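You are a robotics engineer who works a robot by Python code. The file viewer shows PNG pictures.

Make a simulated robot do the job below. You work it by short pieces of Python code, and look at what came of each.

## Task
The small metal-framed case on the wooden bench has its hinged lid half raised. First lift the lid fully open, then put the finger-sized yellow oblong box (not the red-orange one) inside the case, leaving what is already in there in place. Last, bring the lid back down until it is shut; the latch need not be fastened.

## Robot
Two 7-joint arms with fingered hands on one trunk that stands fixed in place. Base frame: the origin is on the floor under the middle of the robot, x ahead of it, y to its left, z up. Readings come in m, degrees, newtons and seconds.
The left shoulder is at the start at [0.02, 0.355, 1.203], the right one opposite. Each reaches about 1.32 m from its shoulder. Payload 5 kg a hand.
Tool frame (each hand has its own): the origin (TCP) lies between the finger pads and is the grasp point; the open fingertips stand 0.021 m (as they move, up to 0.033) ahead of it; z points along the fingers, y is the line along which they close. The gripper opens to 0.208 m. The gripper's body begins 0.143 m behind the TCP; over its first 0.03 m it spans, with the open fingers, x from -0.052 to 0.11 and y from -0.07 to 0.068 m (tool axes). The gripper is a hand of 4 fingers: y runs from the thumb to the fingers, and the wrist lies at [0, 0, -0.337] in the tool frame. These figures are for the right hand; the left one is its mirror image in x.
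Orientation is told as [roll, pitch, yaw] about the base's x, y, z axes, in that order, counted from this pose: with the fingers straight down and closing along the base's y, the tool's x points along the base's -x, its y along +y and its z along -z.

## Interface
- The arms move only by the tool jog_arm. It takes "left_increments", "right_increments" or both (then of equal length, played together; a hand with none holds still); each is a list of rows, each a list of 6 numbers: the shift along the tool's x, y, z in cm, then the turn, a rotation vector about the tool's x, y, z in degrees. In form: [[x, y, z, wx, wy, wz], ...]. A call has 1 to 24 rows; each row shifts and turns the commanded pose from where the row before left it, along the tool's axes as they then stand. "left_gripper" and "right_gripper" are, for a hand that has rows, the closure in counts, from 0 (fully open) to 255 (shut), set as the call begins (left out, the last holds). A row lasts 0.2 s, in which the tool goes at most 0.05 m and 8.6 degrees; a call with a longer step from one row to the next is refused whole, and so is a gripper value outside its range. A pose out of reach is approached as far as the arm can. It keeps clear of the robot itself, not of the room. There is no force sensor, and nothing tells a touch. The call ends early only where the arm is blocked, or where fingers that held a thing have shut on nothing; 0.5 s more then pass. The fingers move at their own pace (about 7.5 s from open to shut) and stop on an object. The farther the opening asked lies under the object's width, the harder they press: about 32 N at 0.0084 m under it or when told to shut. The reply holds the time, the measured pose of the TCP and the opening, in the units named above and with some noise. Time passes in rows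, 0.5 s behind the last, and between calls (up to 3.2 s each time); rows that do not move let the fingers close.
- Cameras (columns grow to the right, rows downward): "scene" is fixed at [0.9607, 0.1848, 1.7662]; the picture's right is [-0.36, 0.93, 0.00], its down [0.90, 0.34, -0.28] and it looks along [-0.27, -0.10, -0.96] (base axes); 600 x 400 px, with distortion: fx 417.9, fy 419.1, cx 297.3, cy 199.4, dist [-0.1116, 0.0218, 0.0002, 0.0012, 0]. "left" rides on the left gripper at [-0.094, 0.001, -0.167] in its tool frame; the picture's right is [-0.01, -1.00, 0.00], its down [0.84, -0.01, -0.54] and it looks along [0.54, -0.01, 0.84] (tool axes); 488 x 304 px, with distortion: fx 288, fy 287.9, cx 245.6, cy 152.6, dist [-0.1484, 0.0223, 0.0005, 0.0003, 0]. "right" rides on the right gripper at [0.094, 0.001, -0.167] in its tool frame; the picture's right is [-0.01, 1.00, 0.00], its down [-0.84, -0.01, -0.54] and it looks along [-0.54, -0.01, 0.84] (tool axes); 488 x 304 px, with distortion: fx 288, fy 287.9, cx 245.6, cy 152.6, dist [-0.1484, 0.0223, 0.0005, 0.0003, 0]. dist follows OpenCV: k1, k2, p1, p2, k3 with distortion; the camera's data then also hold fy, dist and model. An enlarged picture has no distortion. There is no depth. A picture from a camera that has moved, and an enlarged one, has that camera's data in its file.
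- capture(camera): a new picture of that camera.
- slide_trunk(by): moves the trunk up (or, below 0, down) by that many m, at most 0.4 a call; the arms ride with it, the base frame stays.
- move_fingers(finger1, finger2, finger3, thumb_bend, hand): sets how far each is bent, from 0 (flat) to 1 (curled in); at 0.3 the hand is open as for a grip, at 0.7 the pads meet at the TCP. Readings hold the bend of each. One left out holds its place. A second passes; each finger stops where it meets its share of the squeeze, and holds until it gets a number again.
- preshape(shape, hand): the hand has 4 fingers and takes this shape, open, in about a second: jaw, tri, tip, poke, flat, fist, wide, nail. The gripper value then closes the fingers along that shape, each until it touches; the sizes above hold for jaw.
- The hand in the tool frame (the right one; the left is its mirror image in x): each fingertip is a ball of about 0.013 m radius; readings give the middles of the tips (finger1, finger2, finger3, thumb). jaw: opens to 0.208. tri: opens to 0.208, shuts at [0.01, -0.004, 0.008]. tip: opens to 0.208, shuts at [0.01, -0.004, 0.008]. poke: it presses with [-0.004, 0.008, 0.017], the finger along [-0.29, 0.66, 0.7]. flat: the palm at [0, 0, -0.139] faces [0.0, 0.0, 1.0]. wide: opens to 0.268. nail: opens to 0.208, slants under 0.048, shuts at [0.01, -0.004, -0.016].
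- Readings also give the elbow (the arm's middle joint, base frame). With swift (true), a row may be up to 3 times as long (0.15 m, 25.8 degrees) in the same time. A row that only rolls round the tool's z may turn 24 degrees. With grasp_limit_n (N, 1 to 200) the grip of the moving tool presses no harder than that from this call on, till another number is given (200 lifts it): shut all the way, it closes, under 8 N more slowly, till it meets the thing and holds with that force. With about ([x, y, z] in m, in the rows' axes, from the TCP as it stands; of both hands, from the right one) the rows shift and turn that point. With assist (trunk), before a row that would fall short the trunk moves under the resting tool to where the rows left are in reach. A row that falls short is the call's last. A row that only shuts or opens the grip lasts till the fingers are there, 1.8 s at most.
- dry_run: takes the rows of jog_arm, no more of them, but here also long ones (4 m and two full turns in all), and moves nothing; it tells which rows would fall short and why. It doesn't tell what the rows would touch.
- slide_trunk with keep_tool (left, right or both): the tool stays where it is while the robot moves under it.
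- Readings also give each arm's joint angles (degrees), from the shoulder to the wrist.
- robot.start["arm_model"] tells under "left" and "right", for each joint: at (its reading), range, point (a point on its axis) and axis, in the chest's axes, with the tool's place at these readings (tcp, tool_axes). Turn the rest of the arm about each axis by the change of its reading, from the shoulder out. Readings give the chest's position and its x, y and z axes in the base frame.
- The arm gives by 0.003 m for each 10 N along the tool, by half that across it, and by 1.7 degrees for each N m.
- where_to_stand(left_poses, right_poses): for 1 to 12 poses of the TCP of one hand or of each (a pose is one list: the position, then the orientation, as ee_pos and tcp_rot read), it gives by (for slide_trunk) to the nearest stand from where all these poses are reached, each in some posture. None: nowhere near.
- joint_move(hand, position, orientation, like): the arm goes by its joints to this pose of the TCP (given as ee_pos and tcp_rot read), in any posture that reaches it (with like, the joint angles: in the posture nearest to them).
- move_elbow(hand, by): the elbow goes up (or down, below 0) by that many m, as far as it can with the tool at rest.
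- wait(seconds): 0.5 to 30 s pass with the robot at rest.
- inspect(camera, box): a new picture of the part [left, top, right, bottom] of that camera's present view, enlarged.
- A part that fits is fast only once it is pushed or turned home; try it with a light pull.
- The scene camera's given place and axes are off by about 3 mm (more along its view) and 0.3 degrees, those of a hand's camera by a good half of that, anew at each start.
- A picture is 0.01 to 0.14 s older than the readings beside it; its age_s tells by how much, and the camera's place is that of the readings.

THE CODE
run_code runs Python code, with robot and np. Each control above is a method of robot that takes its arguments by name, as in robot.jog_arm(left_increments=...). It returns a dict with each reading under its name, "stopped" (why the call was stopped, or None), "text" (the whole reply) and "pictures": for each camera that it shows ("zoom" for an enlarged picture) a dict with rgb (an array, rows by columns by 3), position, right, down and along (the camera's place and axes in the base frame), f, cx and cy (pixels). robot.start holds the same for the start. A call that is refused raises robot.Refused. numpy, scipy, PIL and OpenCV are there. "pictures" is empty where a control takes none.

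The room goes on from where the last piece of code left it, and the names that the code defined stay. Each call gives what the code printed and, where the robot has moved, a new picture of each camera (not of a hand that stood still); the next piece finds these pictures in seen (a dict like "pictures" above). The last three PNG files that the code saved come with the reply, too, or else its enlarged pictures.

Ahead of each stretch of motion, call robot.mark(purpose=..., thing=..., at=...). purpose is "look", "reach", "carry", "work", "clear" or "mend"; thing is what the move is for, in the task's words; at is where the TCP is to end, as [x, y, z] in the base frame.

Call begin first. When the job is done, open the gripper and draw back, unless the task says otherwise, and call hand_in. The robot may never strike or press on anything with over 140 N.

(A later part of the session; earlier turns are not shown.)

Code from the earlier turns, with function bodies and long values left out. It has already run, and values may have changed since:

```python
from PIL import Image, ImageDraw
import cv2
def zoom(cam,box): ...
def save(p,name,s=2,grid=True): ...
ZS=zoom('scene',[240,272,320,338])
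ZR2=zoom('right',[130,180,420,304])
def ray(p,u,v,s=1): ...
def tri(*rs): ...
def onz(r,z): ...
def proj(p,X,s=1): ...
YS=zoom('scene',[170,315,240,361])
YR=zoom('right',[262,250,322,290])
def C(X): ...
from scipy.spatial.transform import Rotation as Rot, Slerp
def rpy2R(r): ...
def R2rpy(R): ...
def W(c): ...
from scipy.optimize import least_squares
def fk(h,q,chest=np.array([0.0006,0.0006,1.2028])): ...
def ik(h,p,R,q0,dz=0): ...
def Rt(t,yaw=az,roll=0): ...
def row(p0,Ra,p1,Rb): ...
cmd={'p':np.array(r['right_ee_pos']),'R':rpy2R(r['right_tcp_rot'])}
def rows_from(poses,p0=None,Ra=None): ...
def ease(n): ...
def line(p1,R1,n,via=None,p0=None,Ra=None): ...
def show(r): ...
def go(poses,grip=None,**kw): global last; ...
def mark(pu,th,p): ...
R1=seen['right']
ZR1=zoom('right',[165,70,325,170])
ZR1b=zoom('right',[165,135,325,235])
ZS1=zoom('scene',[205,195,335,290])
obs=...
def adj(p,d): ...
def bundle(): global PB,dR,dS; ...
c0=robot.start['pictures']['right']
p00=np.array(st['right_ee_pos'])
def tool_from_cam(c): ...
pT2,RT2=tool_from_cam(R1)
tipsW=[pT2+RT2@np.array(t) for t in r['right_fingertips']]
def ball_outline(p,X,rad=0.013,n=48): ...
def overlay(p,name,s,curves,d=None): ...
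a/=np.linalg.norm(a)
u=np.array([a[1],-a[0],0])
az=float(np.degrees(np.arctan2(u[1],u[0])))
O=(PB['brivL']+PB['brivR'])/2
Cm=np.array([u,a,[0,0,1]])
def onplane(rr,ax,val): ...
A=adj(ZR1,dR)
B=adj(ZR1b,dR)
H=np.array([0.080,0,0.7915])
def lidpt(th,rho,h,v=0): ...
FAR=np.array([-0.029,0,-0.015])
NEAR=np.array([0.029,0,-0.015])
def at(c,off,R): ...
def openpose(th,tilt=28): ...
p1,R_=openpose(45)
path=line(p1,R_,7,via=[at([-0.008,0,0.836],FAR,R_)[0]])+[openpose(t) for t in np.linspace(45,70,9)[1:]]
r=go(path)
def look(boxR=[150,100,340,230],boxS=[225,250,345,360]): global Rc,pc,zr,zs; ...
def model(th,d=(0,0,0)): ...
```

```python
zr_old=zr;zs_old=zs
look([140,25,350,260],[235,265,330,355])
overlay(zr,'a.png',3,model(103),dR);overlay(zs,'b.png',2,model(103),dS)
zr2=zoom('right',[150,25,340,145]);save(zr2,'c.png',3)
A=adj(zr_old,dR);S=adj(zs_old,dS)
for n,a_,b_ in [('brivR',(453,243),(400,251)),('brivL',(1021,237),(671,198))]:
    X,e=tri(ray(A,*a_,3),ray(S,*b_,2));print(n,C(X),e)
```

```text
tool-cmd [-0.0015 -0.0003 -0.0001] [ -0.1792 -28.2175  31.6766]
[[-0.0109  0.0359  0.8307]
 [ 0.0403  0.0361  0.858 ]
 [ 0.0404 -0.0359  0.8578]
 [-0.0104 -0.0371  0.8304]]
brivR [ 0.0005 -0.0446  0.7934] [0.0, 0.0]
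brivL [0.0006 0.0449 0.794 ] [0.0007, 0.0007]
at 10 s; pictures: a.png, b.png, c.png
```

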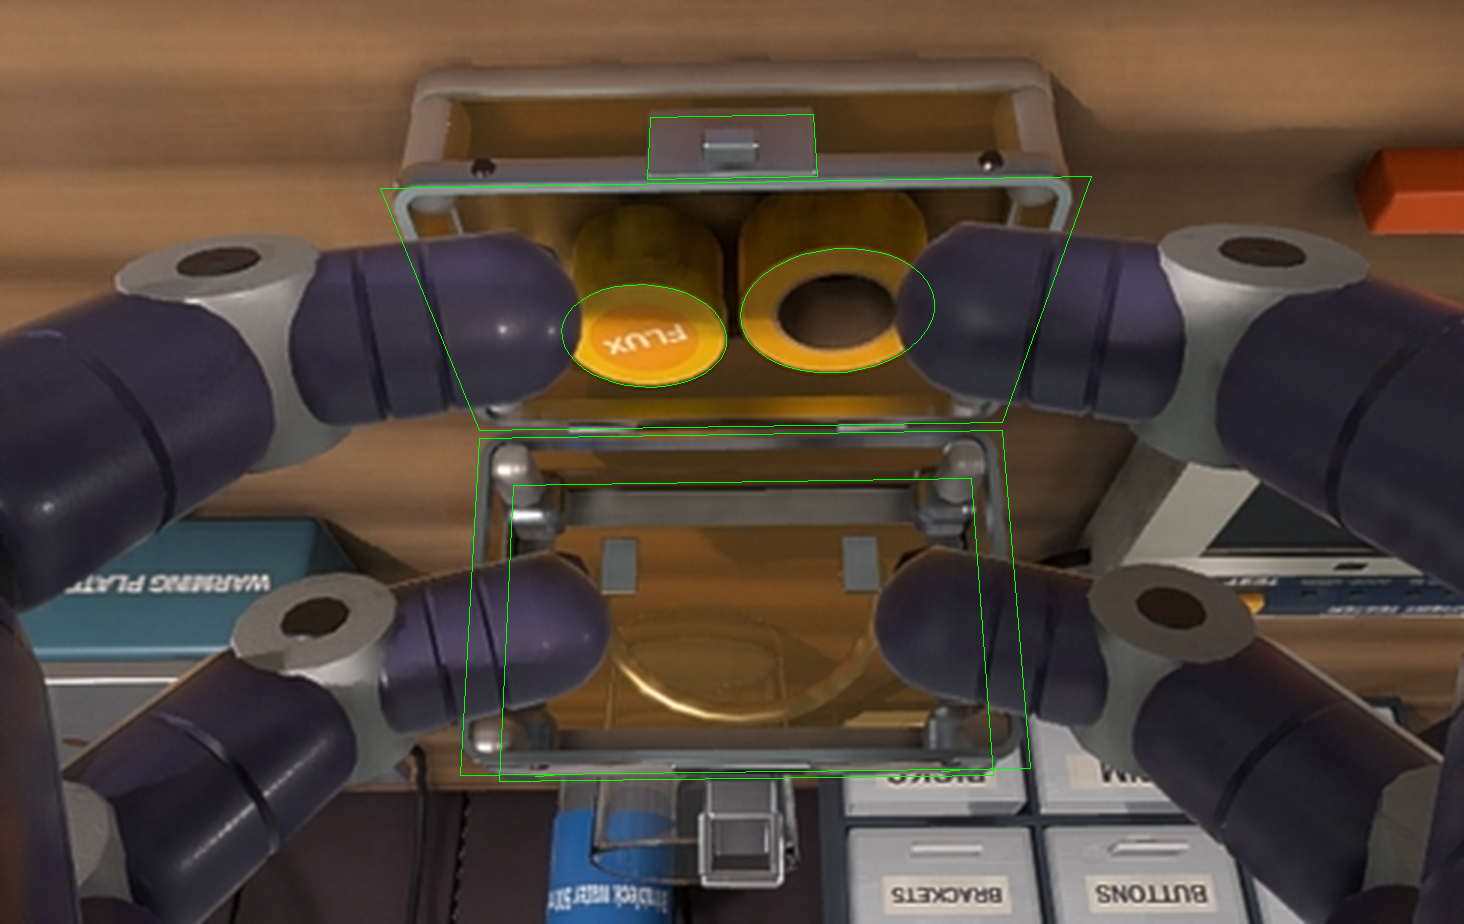

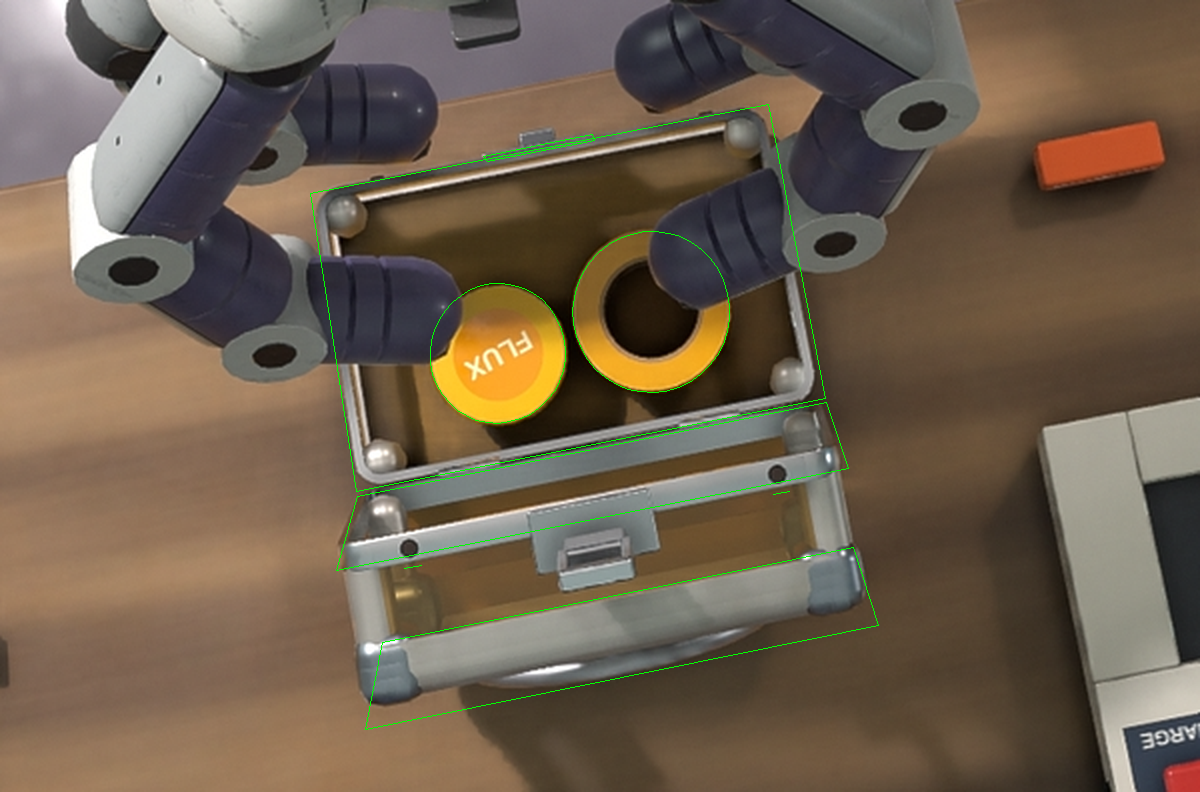

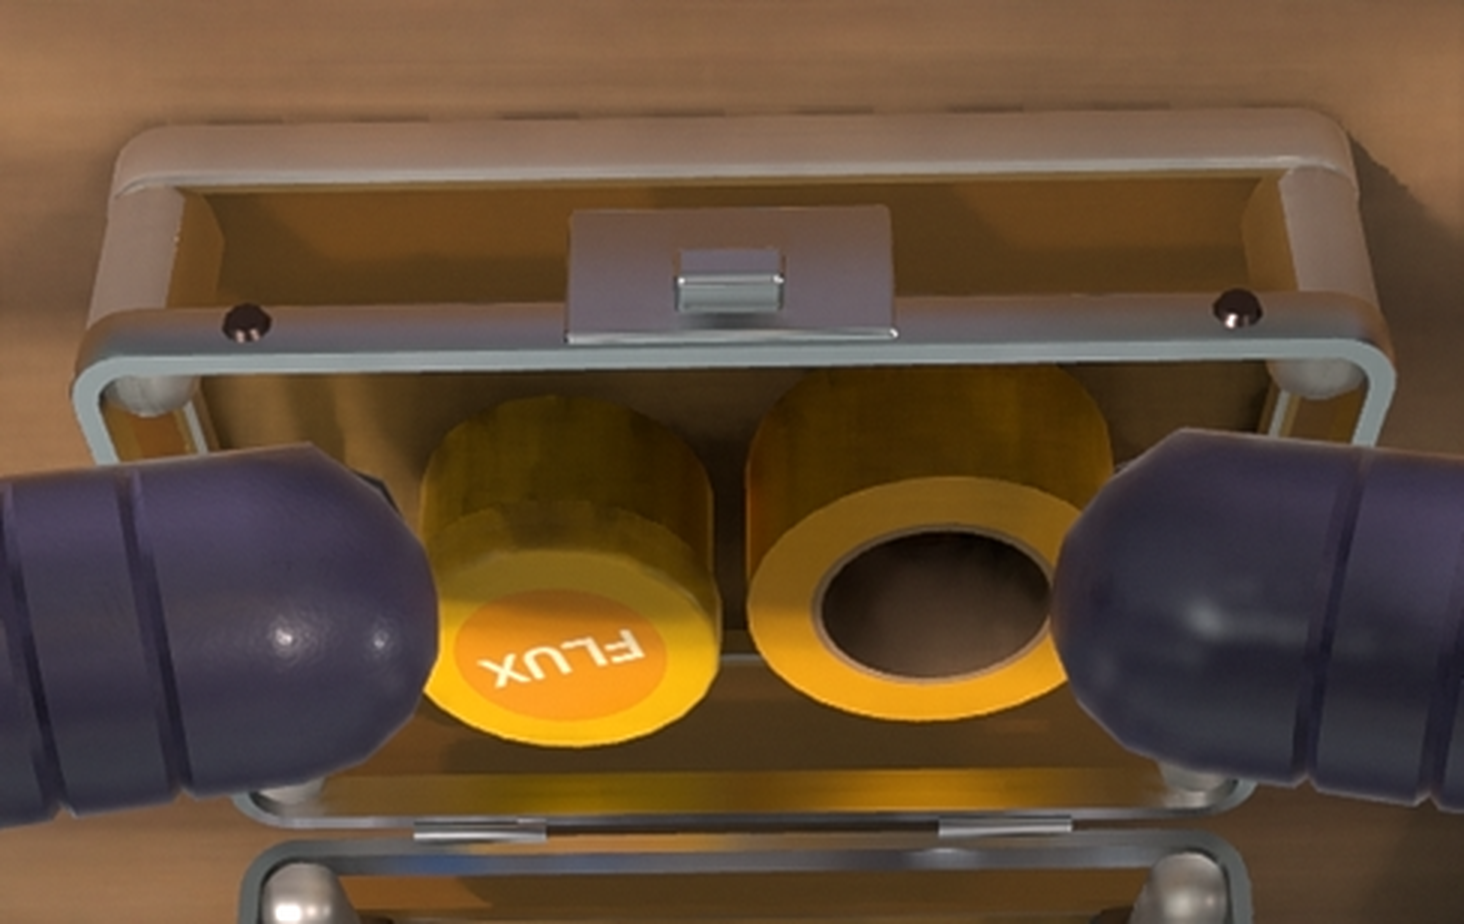

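```python
A=adj(zr,dR);S=adj(zs,dS);A2=adj(zr2,dR)
def T(X): return Rc.T@(X-pc)
for n,a_,b_ in [('nail thumb',ray(A2,385,485,3),ray(S,424,156,2)),('nail f3',ray(A,580,560,3),ray(S,445,353,2)),('DIP f3 faces',ray(A,314,617,3),ray(S,274,355,2))]:
    X,e=tri(a_,b_);print(n,T(X),e)
def ontool(rr,x):
    o,d=rr;o=T(o);d=Rc.T@d;return o+d*(x-o[0])/d[0]
print('DIP',ontool(ray(A,314,617,3),-0.015),ontool(ray(S,274,355,2),-0.043),'PIP',ontool(ray(S,133,270,2),-0.044),ontool(ray(S,922,115,2),-0.044))
for w in (0.003,0.006):
    print('nail',ontool(ray(A2,383,481,3),0.029+w),ontool(ray(A2,399,510,3),0.029-w),ontool(ray(S,424,158,2),0.029-w))
obs+=[('brivR','r',zr2,3,(246,322),3),('brivL','r',zr2,3,(1237,308),3),('bplate_upR','r',zr2,3,(565,342),3),('bplate_upL','r',zr2,3,(898,336),3),
('bplate_loR','r',zr2,3,(571,211),3),('bplate_loL','r',zr2,3,(890,205),3),('hingeR_in','r',zr2,3,(546,830),3),('hingeL_in','r',zr2,3,(939,826),3),('hingeL_out','r',zr2,3,(1072,824),3),
('hingeR_in','s',zs,2,(498,463),3),('hingeL_in','s',zs,2,(680,427),3),('hingeL_out','s',zs,2,(740,415),3),
('fluxtop','r',zr2,3,(561,655),5),('tapetop','r',zr2,3,(936,604),5),('fluxtop','s',zs,2,(498,353),2),('tapetop','s',zs,2,(651,311),2)]
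obs=[o for o in obs if not(o[0] in('fluxtop','tapetop') and o[2] is ZS)]
bundle()
for n in PB: print(n,C(PB[n]))
A2=adj(zr2,dR);S=adj(zs,dS)
print('flux base front',onplane(ray(A2,565,396,3),0,0.034),'bottom',onplane(ray(A2,730,116,3),0,0.003))
print('rim inner',[onplane(ray(A2,*uv,3),2,0.791) for uv in [(730,366),(104,410),(1366,395)]])
print('lid riv',[onplane(ray(S,*uv,2),2,0.87) for uv in [(409,548),(777,474)]])
```

```text
nail thumb [ 0.0312 -0.0301  0.0093] [0.0001, 0.0001]
nail f3 [-0.0299 -0.0312  0.0064] [0.0004, 0.0004]
DIP f3 faces [-0.0298 -0.0746 -0.0102] [0.0033, 0.0033]
DIP [-0.015  -0.0686 -0.0289] [-0.043  -0.069  -0.0291] PIP [-0.044  -0.0932 -0.078 ] [-0.044   0.093  -0.0781]
nail [ 0.032  -0.0301  0.0081] [ 0.026  -0.0307  0.0176] [ 0.026  -0.0295  0.0026]
nail [ 0.035  -0.0286 -0.0006] [ 0.023  -0.0321  0.0259] [ 0.023  -0.0292 -0.0018]
cost 15.84422537880788 188 [ 0.0004 -0.0017 -0.0004  0.004   0.0011  0.0032] [-0.0001  0.0008  0.0028 -0.0016 -0.0013  0.006 ]
bplate_loL [-0.0031  0.0139  0.7771]
bplate_loR [-0.0031 -0.0153  0.7769]
bplate_upL [-0.0003  0.014   0.7909]
bplate_upR [-0.0001 -0.0158  0.7905]
brivL [-0.0003  0.0449  0.7881]
brivR [-0.0002 -0.0449  0.7874]
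fluxtop [ 0.0508 -0.0209  0.786 ]
hingeL_in [0.0786 0.023  0.7913]
hingeL_out [0.0787 0.0394 0.7914]
hingeR_in [ 0.0787 -0.025   0.7912]
hook [-0.0037 -0.0007  0.7883]
latch topL [0.0202 0.0071 0.8806]
latch topR [ 0.0202 -0.0095  0.8804]
lidcornerR [ 0.0554 -0.056   0.8675]
lrivL [0.0296 0.0446 0.8534]
lrivR [ 0.0295 -0.0452  0.8527]
plate_lid_lowL [0.0272 0.0139 0.852 ]
plate_lid_lowR [ 0.0273 -0.0157  0.8515]
plate_lid_upL [0.0381 0.0134 0.8614]
plate_lid_upR [ 0.0382 -0.0159  0.8612]
postBR [ 0.0709 -0.0554  0.787 ]
postFL [0.0078 0.0536 0.7873]
postFR [ 0.0078 -0.0553  0.7865]
tapetop [0.0476 0.0211 0.7826]
yBL [ 0.1004 -0.1696  0.772 ]
yBR [ 0.0987 -0.2027  0.7722]
yFL [ 0.0883 -0.1692  0.7725]
yFR [ 0.0871 -0.2021  0.7724]
flux base front [ 0.034  -0.0197  0.7632] bottom [ 0.003  -0.0008  0.7568]
rim inner [array([ 0.0027, -0.001 ,  0.791 ]), array([ 0.0067, -0.0592,  0.791 ]), array([0.0078, 0.0578, 0.791 ])]
lid riv [array([ 0.0959, -0.045 ,  0.87  ]), array([0.0958, 0.0448, 0.87  ])]
at 10 s; pictures: none, as the robot has not moved
```

```python
H=np.array([0.079,0,0.7913])
Rg=Rt(28,az-2.5)
p1=W([0.01,-0.184,0.855])
mark('reach','yellow oblong box',p1)
r=go(line(p1,Rg,9,via=[W([0.012,-0.06,0.862])]))
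last=robot.preshape(shape='tip',hand='right');show(last)
```

```text
t 11.9 stopped None pos [ 0.9919 -0.0508  0.8561] case [ 0.0078 -0.186   0.8561] rot [-0.2, -27.9, 29.3] err [-0.0008 -0.0029  0.0011]
width 0.0474 bend [0.66, 0.66, 0.66, 0.52] tips [[0.029, 0.0363, -0.0152], [-0.029, 0.0363, -0.0151], [-0.0288, -0.0357, -0.0147], [0.0289, -0.0367, -0.0146]] q [88.0, 15.8, -93.2, 65.0, -101.0, 59.8, 113.5]
tips case [[-0.0234 -0.1484  0.8559]
 [ 0.0279 -0.1504  0.8829]
 [ 0.025  -0.2224  0.8827]
 [-0.026  -0.2214  0.8556]]
t 12.8 stopped None pos [ 0.9917 -0.0508  0.8561] case [ 0.0077 -0.1859  0.8561] rot [-0.3, -27.8, 29.3] err [-0.001  -0.0029  0.0011]
width 0.1968 bend [0.31, 0.31, 0.31, 0.32] tips [[0.0293, 0.1147, 0.0088], [-0.0283, 0.1159, 0.0091], [-0.029, -0.1149, 0.0091], [0.029, -0.1168, 0.0095]] q [88.0, 15.8, -93.3, 65.1, -101.1, 59.9, 113.6]
tips case [[-0.0094 -0.0705  0.8341]
 [ 0.0417 -0.0713  0.8607]
 [ 0.0328 -0.3019  0.8621]
 [-0.0184 -0.3019  0.8347]]
at 13 s; pictures: scene, right
```

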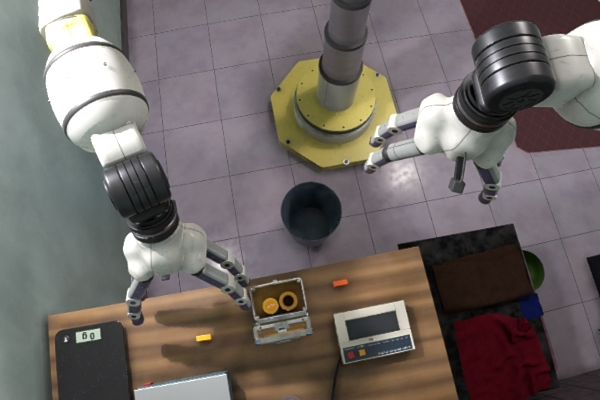

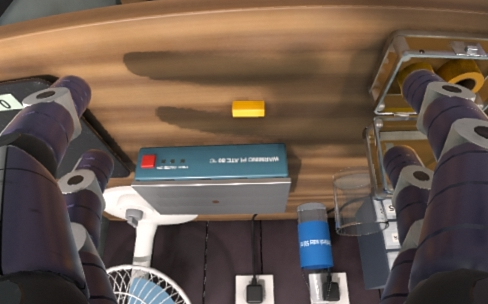

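```python
look([208,83,290,134],[110,320,250,400]);ZY2=zr
zp=zoom('right',[120,120,310,240])
save(zr,'a.png',3);save(zp,'b.png',3);save(zs,'c.png',2)
```

```text
tool-cmd [-0.0008  0.0004  0.0012] [ -0.1593 -27.9382  29.1552]
[[-0.0077 -0.0681  0.8344]
 [ 0.0434 -0.069   0.8611]
 [ 0.0341 -0.2996  0.862 ]
 [-0.017  -0.2994  0.8345]]
at 13 s; pictures: a.png, b.png, c.png
```

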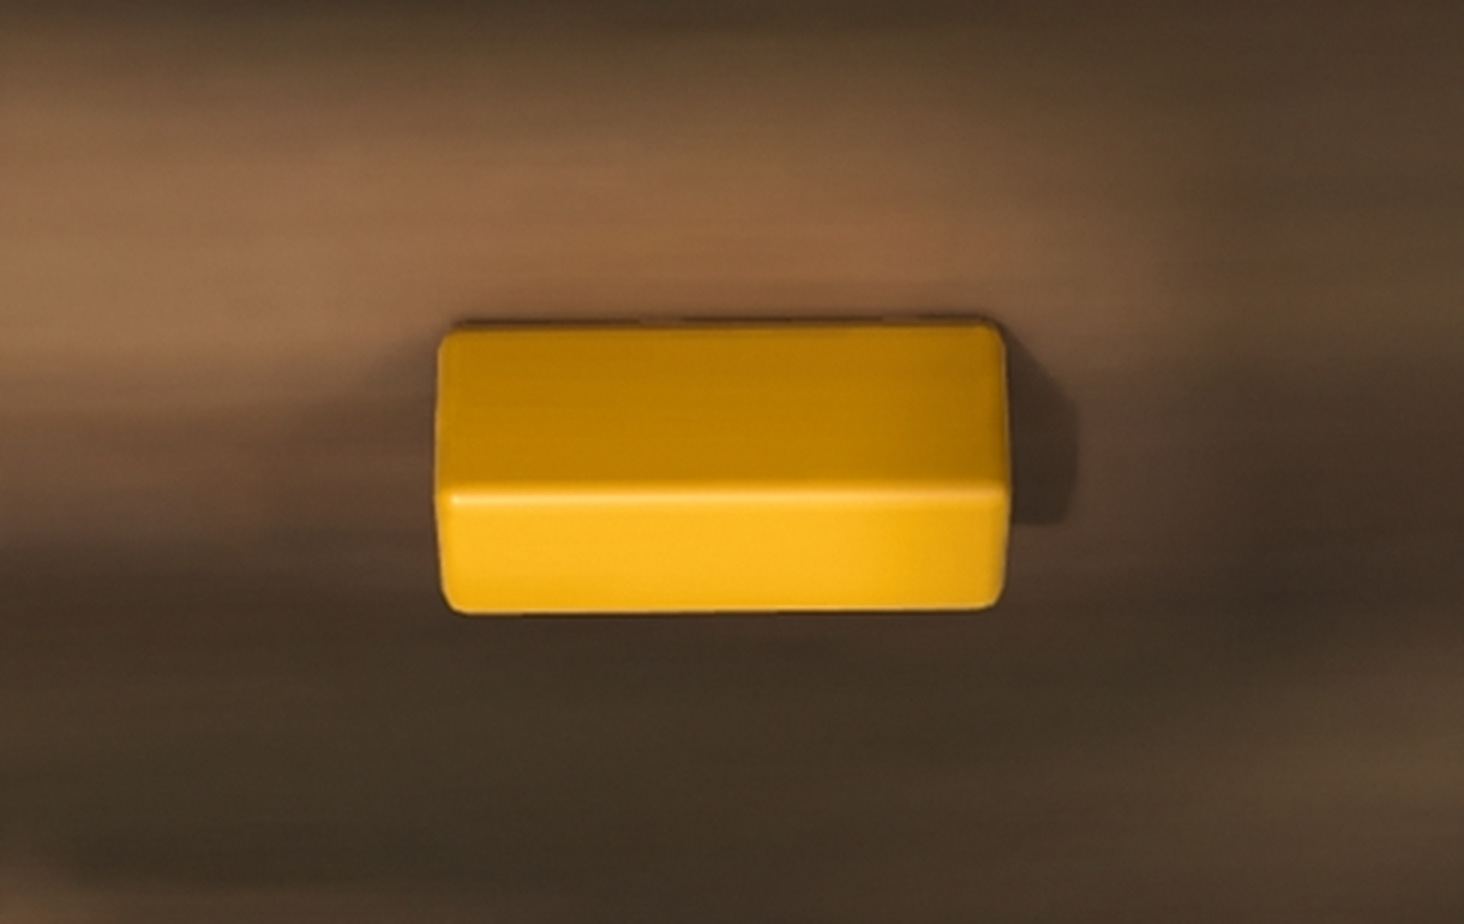

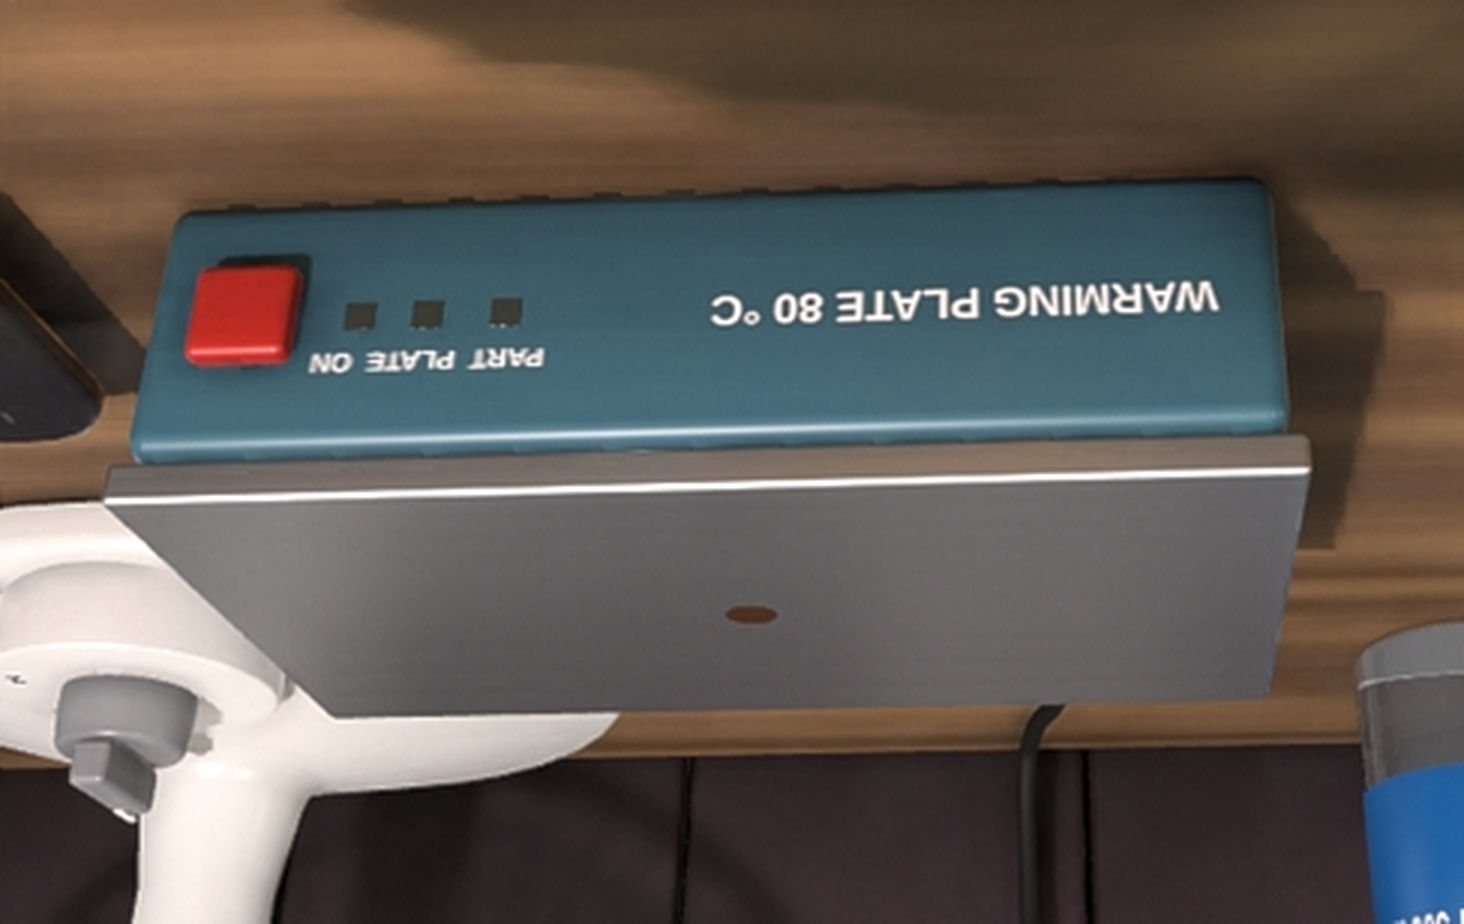

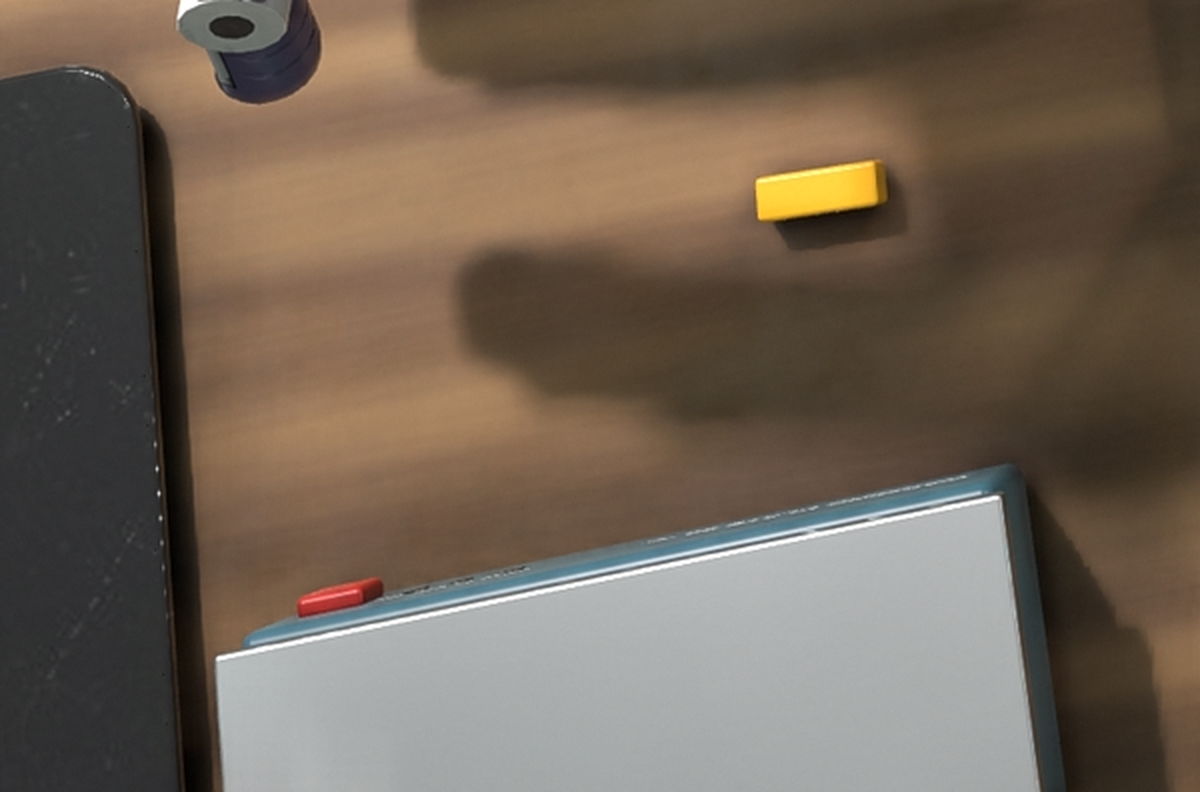

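```python
obs+=[('plateL','r',zp,3,(1310,470),3),('plateL','s',zs,2,(1001,495),2),('plateR','r',zp,3,(104,501),3),('plateR','s',zs,2,(216,658),2),('plateL','r',ZR2,3,(948,762),2),('plateR','r',ZR2,3,(594,853),2)]
bundle()
for n in ['plateL','plateR','yFL','yFR','yBL','yBR','brivL','brivR']: print(n,C(PB[n]))
def ycontour(p,s=4,near=None):
    im=cv2.resize(p['rgb'].astype(np.uint8),None,fx=s,fy=s,interpolation=cv2.INTER_CUBIC).astype(float)
    sc=(im[...,0]+im[...,1])/2-im[...,2]
    m=(sc>90).astype(np.uint8);cs,_=cv2.findContours(m,cv2.RETR_EXTERNAL,cv2.CHAIN_APPROX_NONE)
    return max(cs,key=cv2.contourArea)[:,0,:].astype(float)
sg3=np.array([[i,j,k] for i in(-1,1) for j in(-1,1) for k in(-1,1)])
sph=np.array([[np.cos(a)*np.cos(b),np.sin(a)*np.cos(b),np.sin(b)] for a in np.linspace(0,2*np.pi,25)[:-1] for b in np.linspace(-np.pi/2,np.pi/2,13)])
dirs=np.array([[np.cos(t),np.sin(t)] for t in np.linspace(0,2*np.pi,73)[:-1]])
def boxpts(x):
    Rz=Rot.from_euler('z',x[3]).as_matrix();c=(sg3*(x[4:7]/2-x[7]))@Rz.T+x[:3]
    return ((c[:,None]+x[7]*sph[None]).reshape(-1,3))@Cm+O
views=[(adj(YS,dS),ycontour(YS)),(adj(ZY2,dR),ycontour(ZY2)),(adj(YR,dR),ycontour(YR))]
def fitbox(views,free=(2,)):
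    def f(x):
        X=boxpts(x);res=[]
        for i,(p,c) in enumerate(views):
            mm=np.dot(X[0]-p['position'],p['along'])/p['f']/4*1000
            e=((proj(p,X,4)@dirs.T).max(0)-(c@dirs.T).max(0))*mm
            if i in free: e=e-dirs@np.linalg.lstsq(dirs,e,rcond=None)[0]
            res+=list(e)
        return np.array(res)
    s=least_squares(f,[0.094,-0.186,0.765,-0.04,0.012,0.034,0.014,0.0015],x_scale=0.001);print(s.x,np.degrees(s.x[3]),np.std(s.fun),'table',s.x[2]-s.x[6]/2);return s.x
xb=fitbox(views)
```

```text
cost 18.483382105259935 200 [ 0.0008 -0.0017 -0.0001  0.0039  0.0009  0.0045] [ 0.0001  0.0005  0.0029 -0.0032 -0.0022  0.0042]
plateL [ 0.1776 -0.1386  0.8182]
plateR [ 0.1779 -0.343   0.817 ]
yFL [ 0.0881 -0.1692  0.7735]
yFR [ 0.0868 -0.2019  0.7735]
yBL [ 0.1001 -0.1695  0.773 ]
yBR [ 0.0984 -0.2026  0.7733]
brivL [-0.0002  0.0448  0.7882]
brivR [-0.0003 -0.0449  0.7878]
[ 0.093  -0.1859  0.7687 -0.0476  0.0116  0.0335  0.0139  0.0015] -2.7251431632081147 0.14612687355018728 table 0.7617645586808536
at 13 s; pictures: none, as the robot has not moved
```

```python
NEAR=np.array([0.029,0,0.008]);FAR=np.array([-0.029,0,0.008])
Rg=Rt(28,az-2.7)
p1,_=at([0.089,-0.186,0.797],NEAR,Rg)
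path=line(p1,Rg,20,via=[at([0.055,-0.186,0.835],NEAR,Rg)[0]])
print([round(float(C(p+R@FAR)[0]),3) for p,R in path])
print(robot.dry_run(right_increments=rows_from([(p1,Rg),at([0.093,-0.186,0.772],NEAR,Rg)]))['text'])
mark('reach','yellow oblong box',p1)
r=go(path,grip=201)
look([170,55,320,150],[160,280,250,370]);ZY3=zr
tw=[pc+Rc@np.array(t) for t in last['right_fingertips']]
def boxcurves(x):
    Rz=Rot.from_euler('z',x[3]).as_matrix();c=((sg3*(x[4:7]/2))@Rz.T+x[:3])@Cm+O
    return [[c[i],c[j]] for i in range(8) for j in range(i) if np.abs(sg3[i]-sg3[j]).sum()==2]
overlay(zr,'a.png',3,boxcurves(xb)+[ball_outline(zr,X) for X in tw],dR);overlay(zs,'b.png',2,boxcurves(xb)+[ball_outline(zs,X) for X in tw],dS)
```

```text
[0.042, 0.046, 0.051, 0.057, 0.063, 0.07, 0.077, 0.084, 0.091, 0.098, 0.104, 0.111, 0.116, 0.121, 0.126, 0.13, 0.134, 0.136, 0.139, 0.14]
every row is in reach
right fingertips at the last pose, as now bent (base frame): [[1.009, 0.093, 0.771], [1.054, 0.117, 0.798], [1.166, -0.086, 0.798], [1.121, -0.112, 0.772]]
t 17.5 stopped None pos [1.0803 0.     0.8177] case [ 0.1097 -0.189   0.8177] rot [0.0, -28.0, 28.8] err [ 0.0001 -0.0022  0.    ]
width 0.0436 bend [0.62, 0.62, 0.62, 0.62] tips [[0.0292, 0.035, 0.0079], [-0.029, 0.0355, 0.0077], [-0.0283, -0.0345, 0.0081], [0.0287, -0.0351, 0.0085]] q [84.0, -3.0, -89.3, 28.7, -95.3, 57.3, 93.4]
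tips case [[ 0.0894 -0.1529  0.797 ]
 [ 0.1406 -0.1549  0.8245]
 [ 0.1369 -0.2248  0.8238]
 [ 0.0868 -0.223   0.7967]]
tool-cmd [-0.0011  0.0008 -0.0012] [  0.0658 -28.0116  28.881 ]
[[ 0.0892 -0.1503  0.7959]
 [ 0.1405 -0.1521  0.8234]
 [ 0.1369 -0.2221  0.8226]
 [ 0.0868 -0.2203  0.7955]]
at 18 s; pictures: scene, right, a.png, b.png
```

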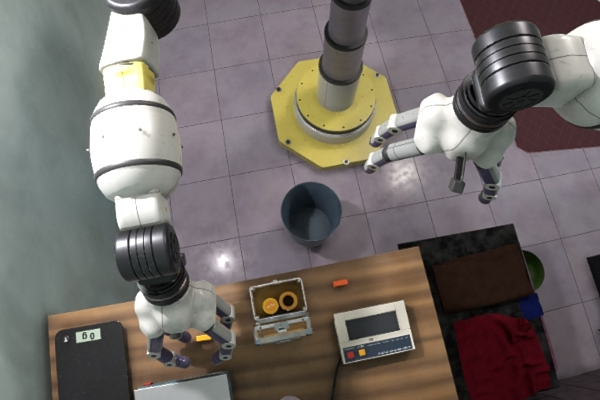

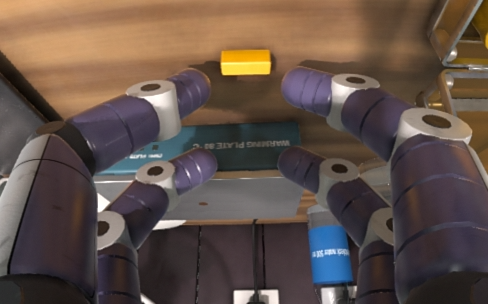

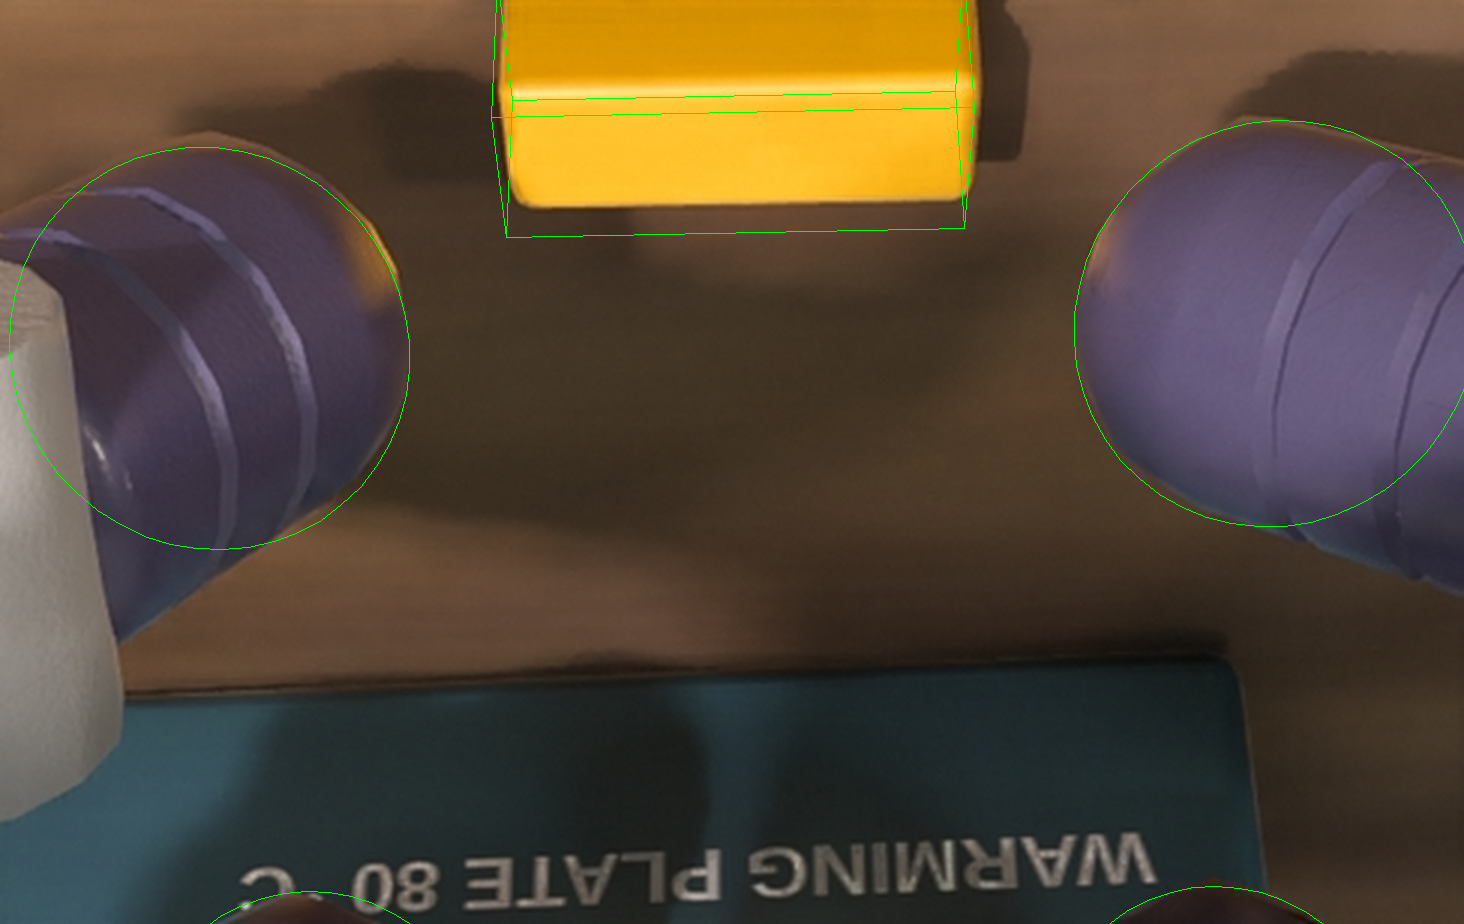

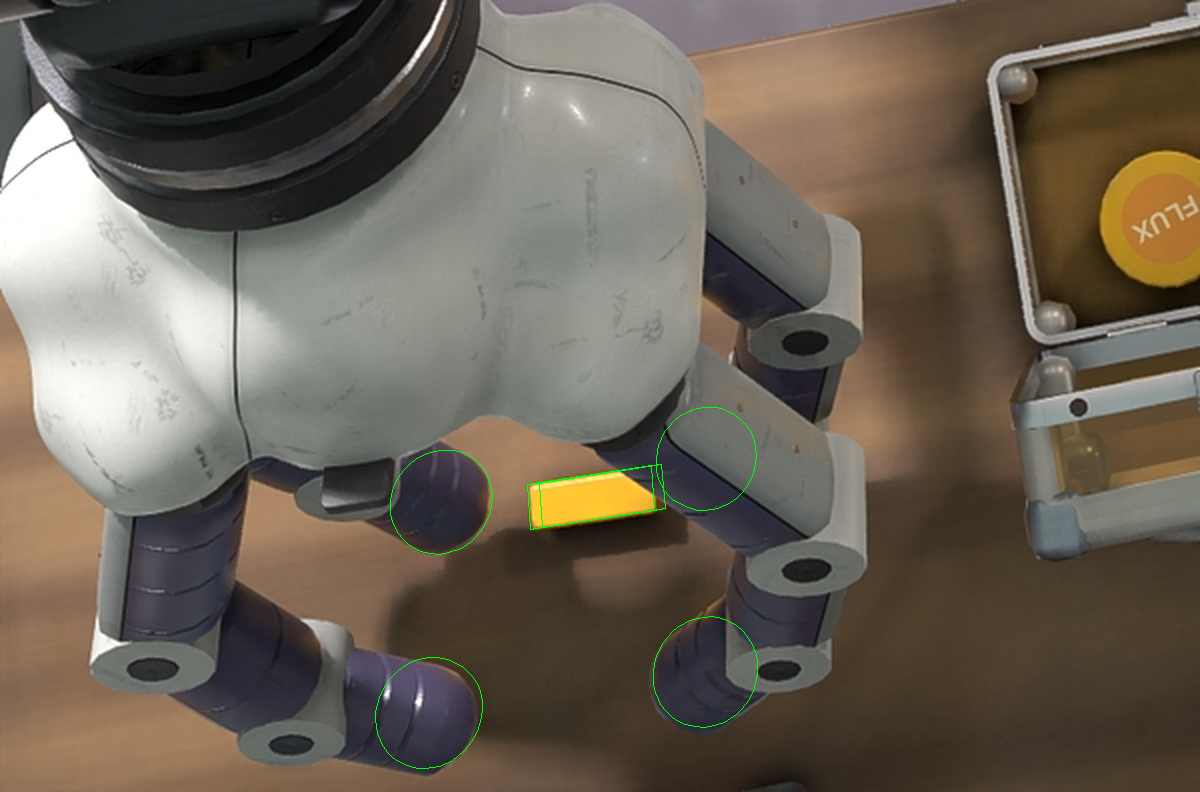

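```python
ZY3=zoom('right',[200,35,292,92]);pc,Rc=tool_from_cam(ZY3);print(Cm@(pc-cmd['p']))
views=[(adj(YS,dS),ycontour(YS)),(adj(ZY3,dR),ycontour(ZY3)),(adj(ZY2,dR),ycontour(ZY2))]
xb=fitbox(views)
S=adj(zs,dS);print('DIP',ontool(ray(S,291,744,2),-0.043),ontool(ray(S,779,670,2),-0.043),'PIP',ontool(ray(S,153,668,2),-0.044),ontool(ray(S,806,570,2),-0.044))
```

```text
[-0.0011  0.0008 -0.0012]
[ 0.0929 -0.1858  0.7668 -0.0436  0.0117  0.0336  0.0138  0.0015] -2.497329507617496 0.3327886608316664 table 0.7599072313831322
DIP [-0.043  -0.0603 -0.0177] [-0.043   0.0588 -0.0168] PIP [-0.044  -0.0771 -0.0696] [-0.044   0.0752 -0.0683]
at 18 s; pictures: 070_zoom.png
```

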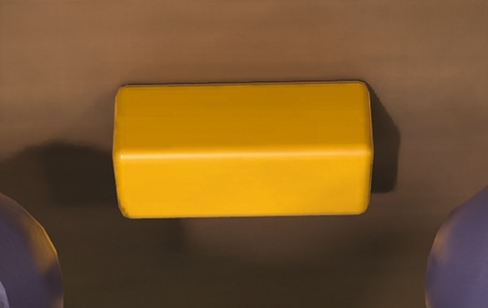

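```python
off=pc-cmd['p']
p1=at([0.093,-0.1858,0.7738],NEAR,Rg)[0]-off
mark('reach','yellow oblong box',p1)
r=go(line(p1,Rg,5))
look([175,50,320,140],[165,300,245,365])
tw=[pc+Rc@np.array(t) for t in last['right_fingertips']]
overlay(zr,'a.png',3,boxcurves(xb)+[ball_outline(zr,X) for X in tw],dR);overlay(zs,'b.png',2,boxcurves(xb)+[ball_outline(zs,X) for X in tw],dS)
xb2=fitbox([(adj(YS,dS),ycontour(YS)),(adj(zr,dR),ycontour(zr)),(adj(ZY2,dR),ycontour(ZY2))])
```

```text
t 18.8 stopped None pos [1.0847 0.0001 0.7983] case [ 0.1136 -0.1912  0.7983] rot [0.2, -28.0, 28.7] err [-0.0002 -0.0043  0.0027]
width 0.0436 bend [0.62, 0.62, 0.62, 0.62] tips [[0.0292, 0.035, 0.0079], [-0.029, 0.0355, 0.0077], [-0.0283, -0.0345, 0.0081], [0.029, -0.0342, 0.0083]] q [82.8, -5.3, -88.7, 23.6, -94.6, 56.3, 90.3]
tips case [[ 0.0932 -0.1551  0.7777]
 [ 0.1444 -0.1571  0.8052]
 [ 0.1407 -0.227   0.8043]
 [ 0.0902 -0.2242  0.7773]]
tool-cmd [-0.0022  0.0008  0.0023] [  0.1726 -27.9609  28.6336]
[[ 0.0935 -0.1507  0.7774]
 [ 0.1448 -0.1528  0.8049]
 [ 0.1409 -0.2227  0.804 ]
 [ 0.0904 -0.2198  0.7769]]
[ 0.0929 -0.1852  0.7677 -0.0392  0.0117  0.0334  0.0133  0.0014] -2.2463521512805245 0.6214200013551509 table 0.761103725059698
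at 19 s; pictures: scene, right, a.png, b.png
```

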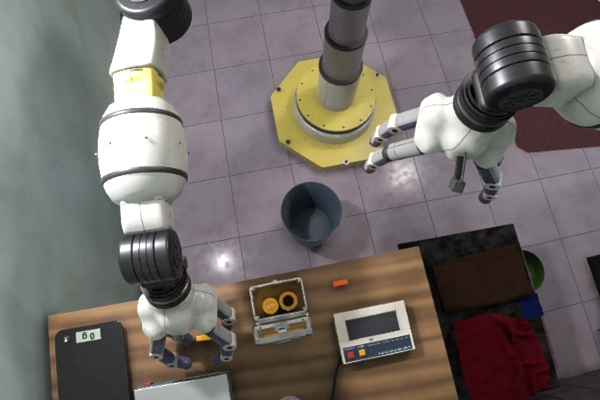

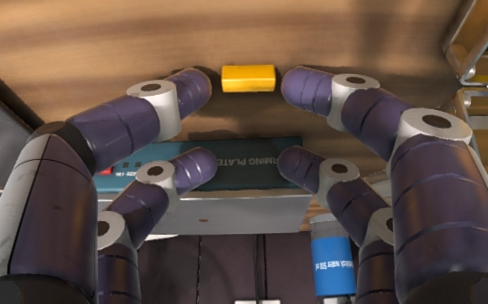

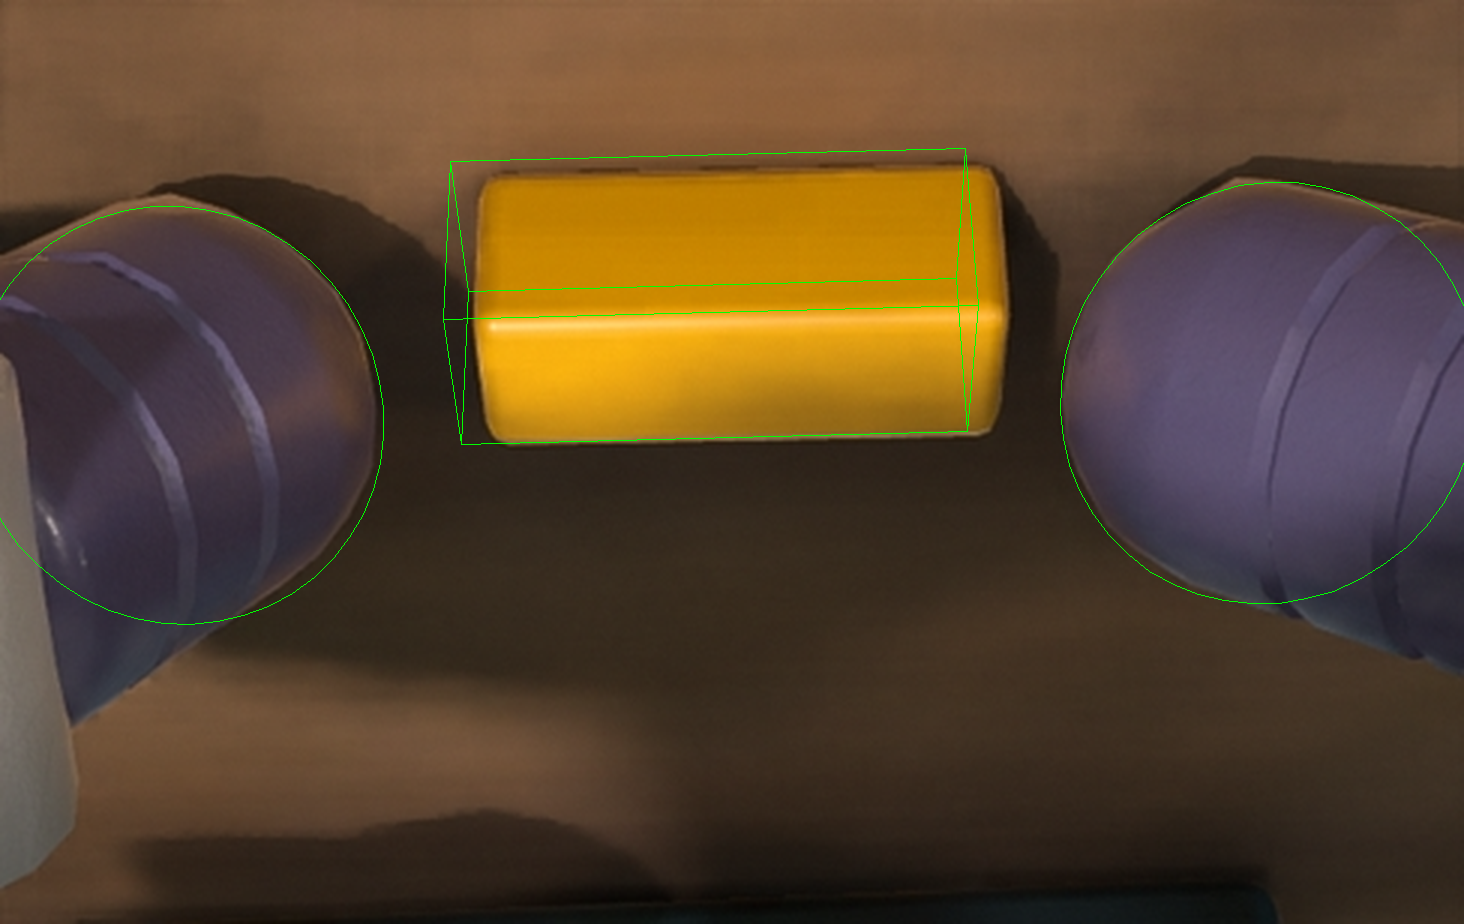

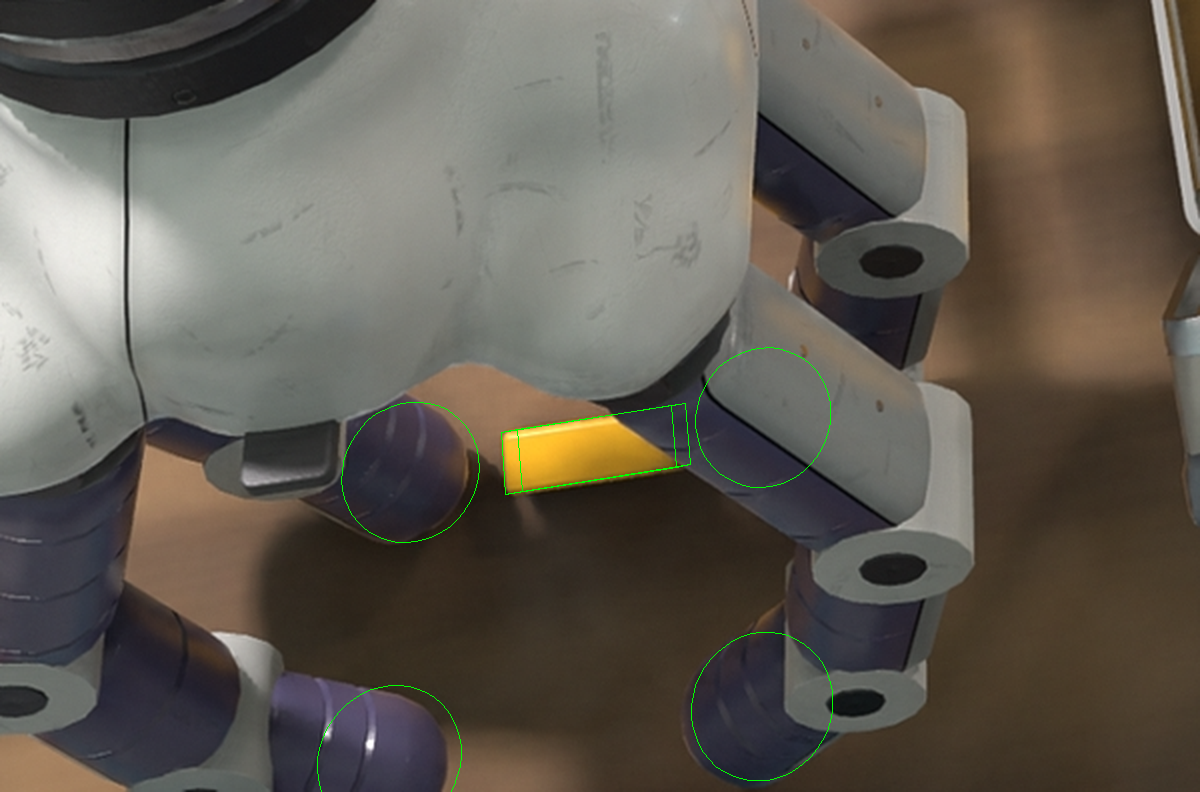

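```python
p1=cmd['p']+Cm.T@np.array([0.0005,0.0008,0.0012])
mark('reach','yellow oblong box',p1)
r=go([(p1,Rg)]*3,grip=255,grasp_limit_n=7)
look([175,50,320,140],[165,300,245,365]);save(zr,'a.png',3);save(zs,'b.png',2)
```

```text
t 19.8 stopped None pos [1.085  0.0022 0.7982] case [ 0.1149 -0.1895  0.7982] rot [0.2, -28.0, 28.6] err [ 0.0001 -0.0032  0.0014]
width 0.0276 bend [0.64, 0.66, 0.65, 0.64] tips [[0.0294, 0.0294, 0.0092], [-0.0291, 0.0217, 0.0094], [-0.0286, -0.0257, 0.0082], [0.0286, -0.0285, 0.0084]] q [82.8, -5.5, -88.7, 23.3, -94.6, 56.3, 90.3]
tips case [[ 0.0948 -0.159   0.7764]
 [ 0.146  -0.1694  0.8036]
 [ 0.1427 -0.2167  0.8043]
 [ 0.0922 -0.2169  0.7773]]
tool-cmd [-0.002 -0.001  0.002] [  0.1707 -27.9869  28.6817]
[[ 0.0943 -0.1573  0.777 ]
 [ 0.1456 -0.1675  0.8043]
 [ 0.1423 -0.2148  0.805 ]
 [ 0.0918 -0.2151  0.7779]]
at 20 s; pictures: scene, right, a.png, b.png
```

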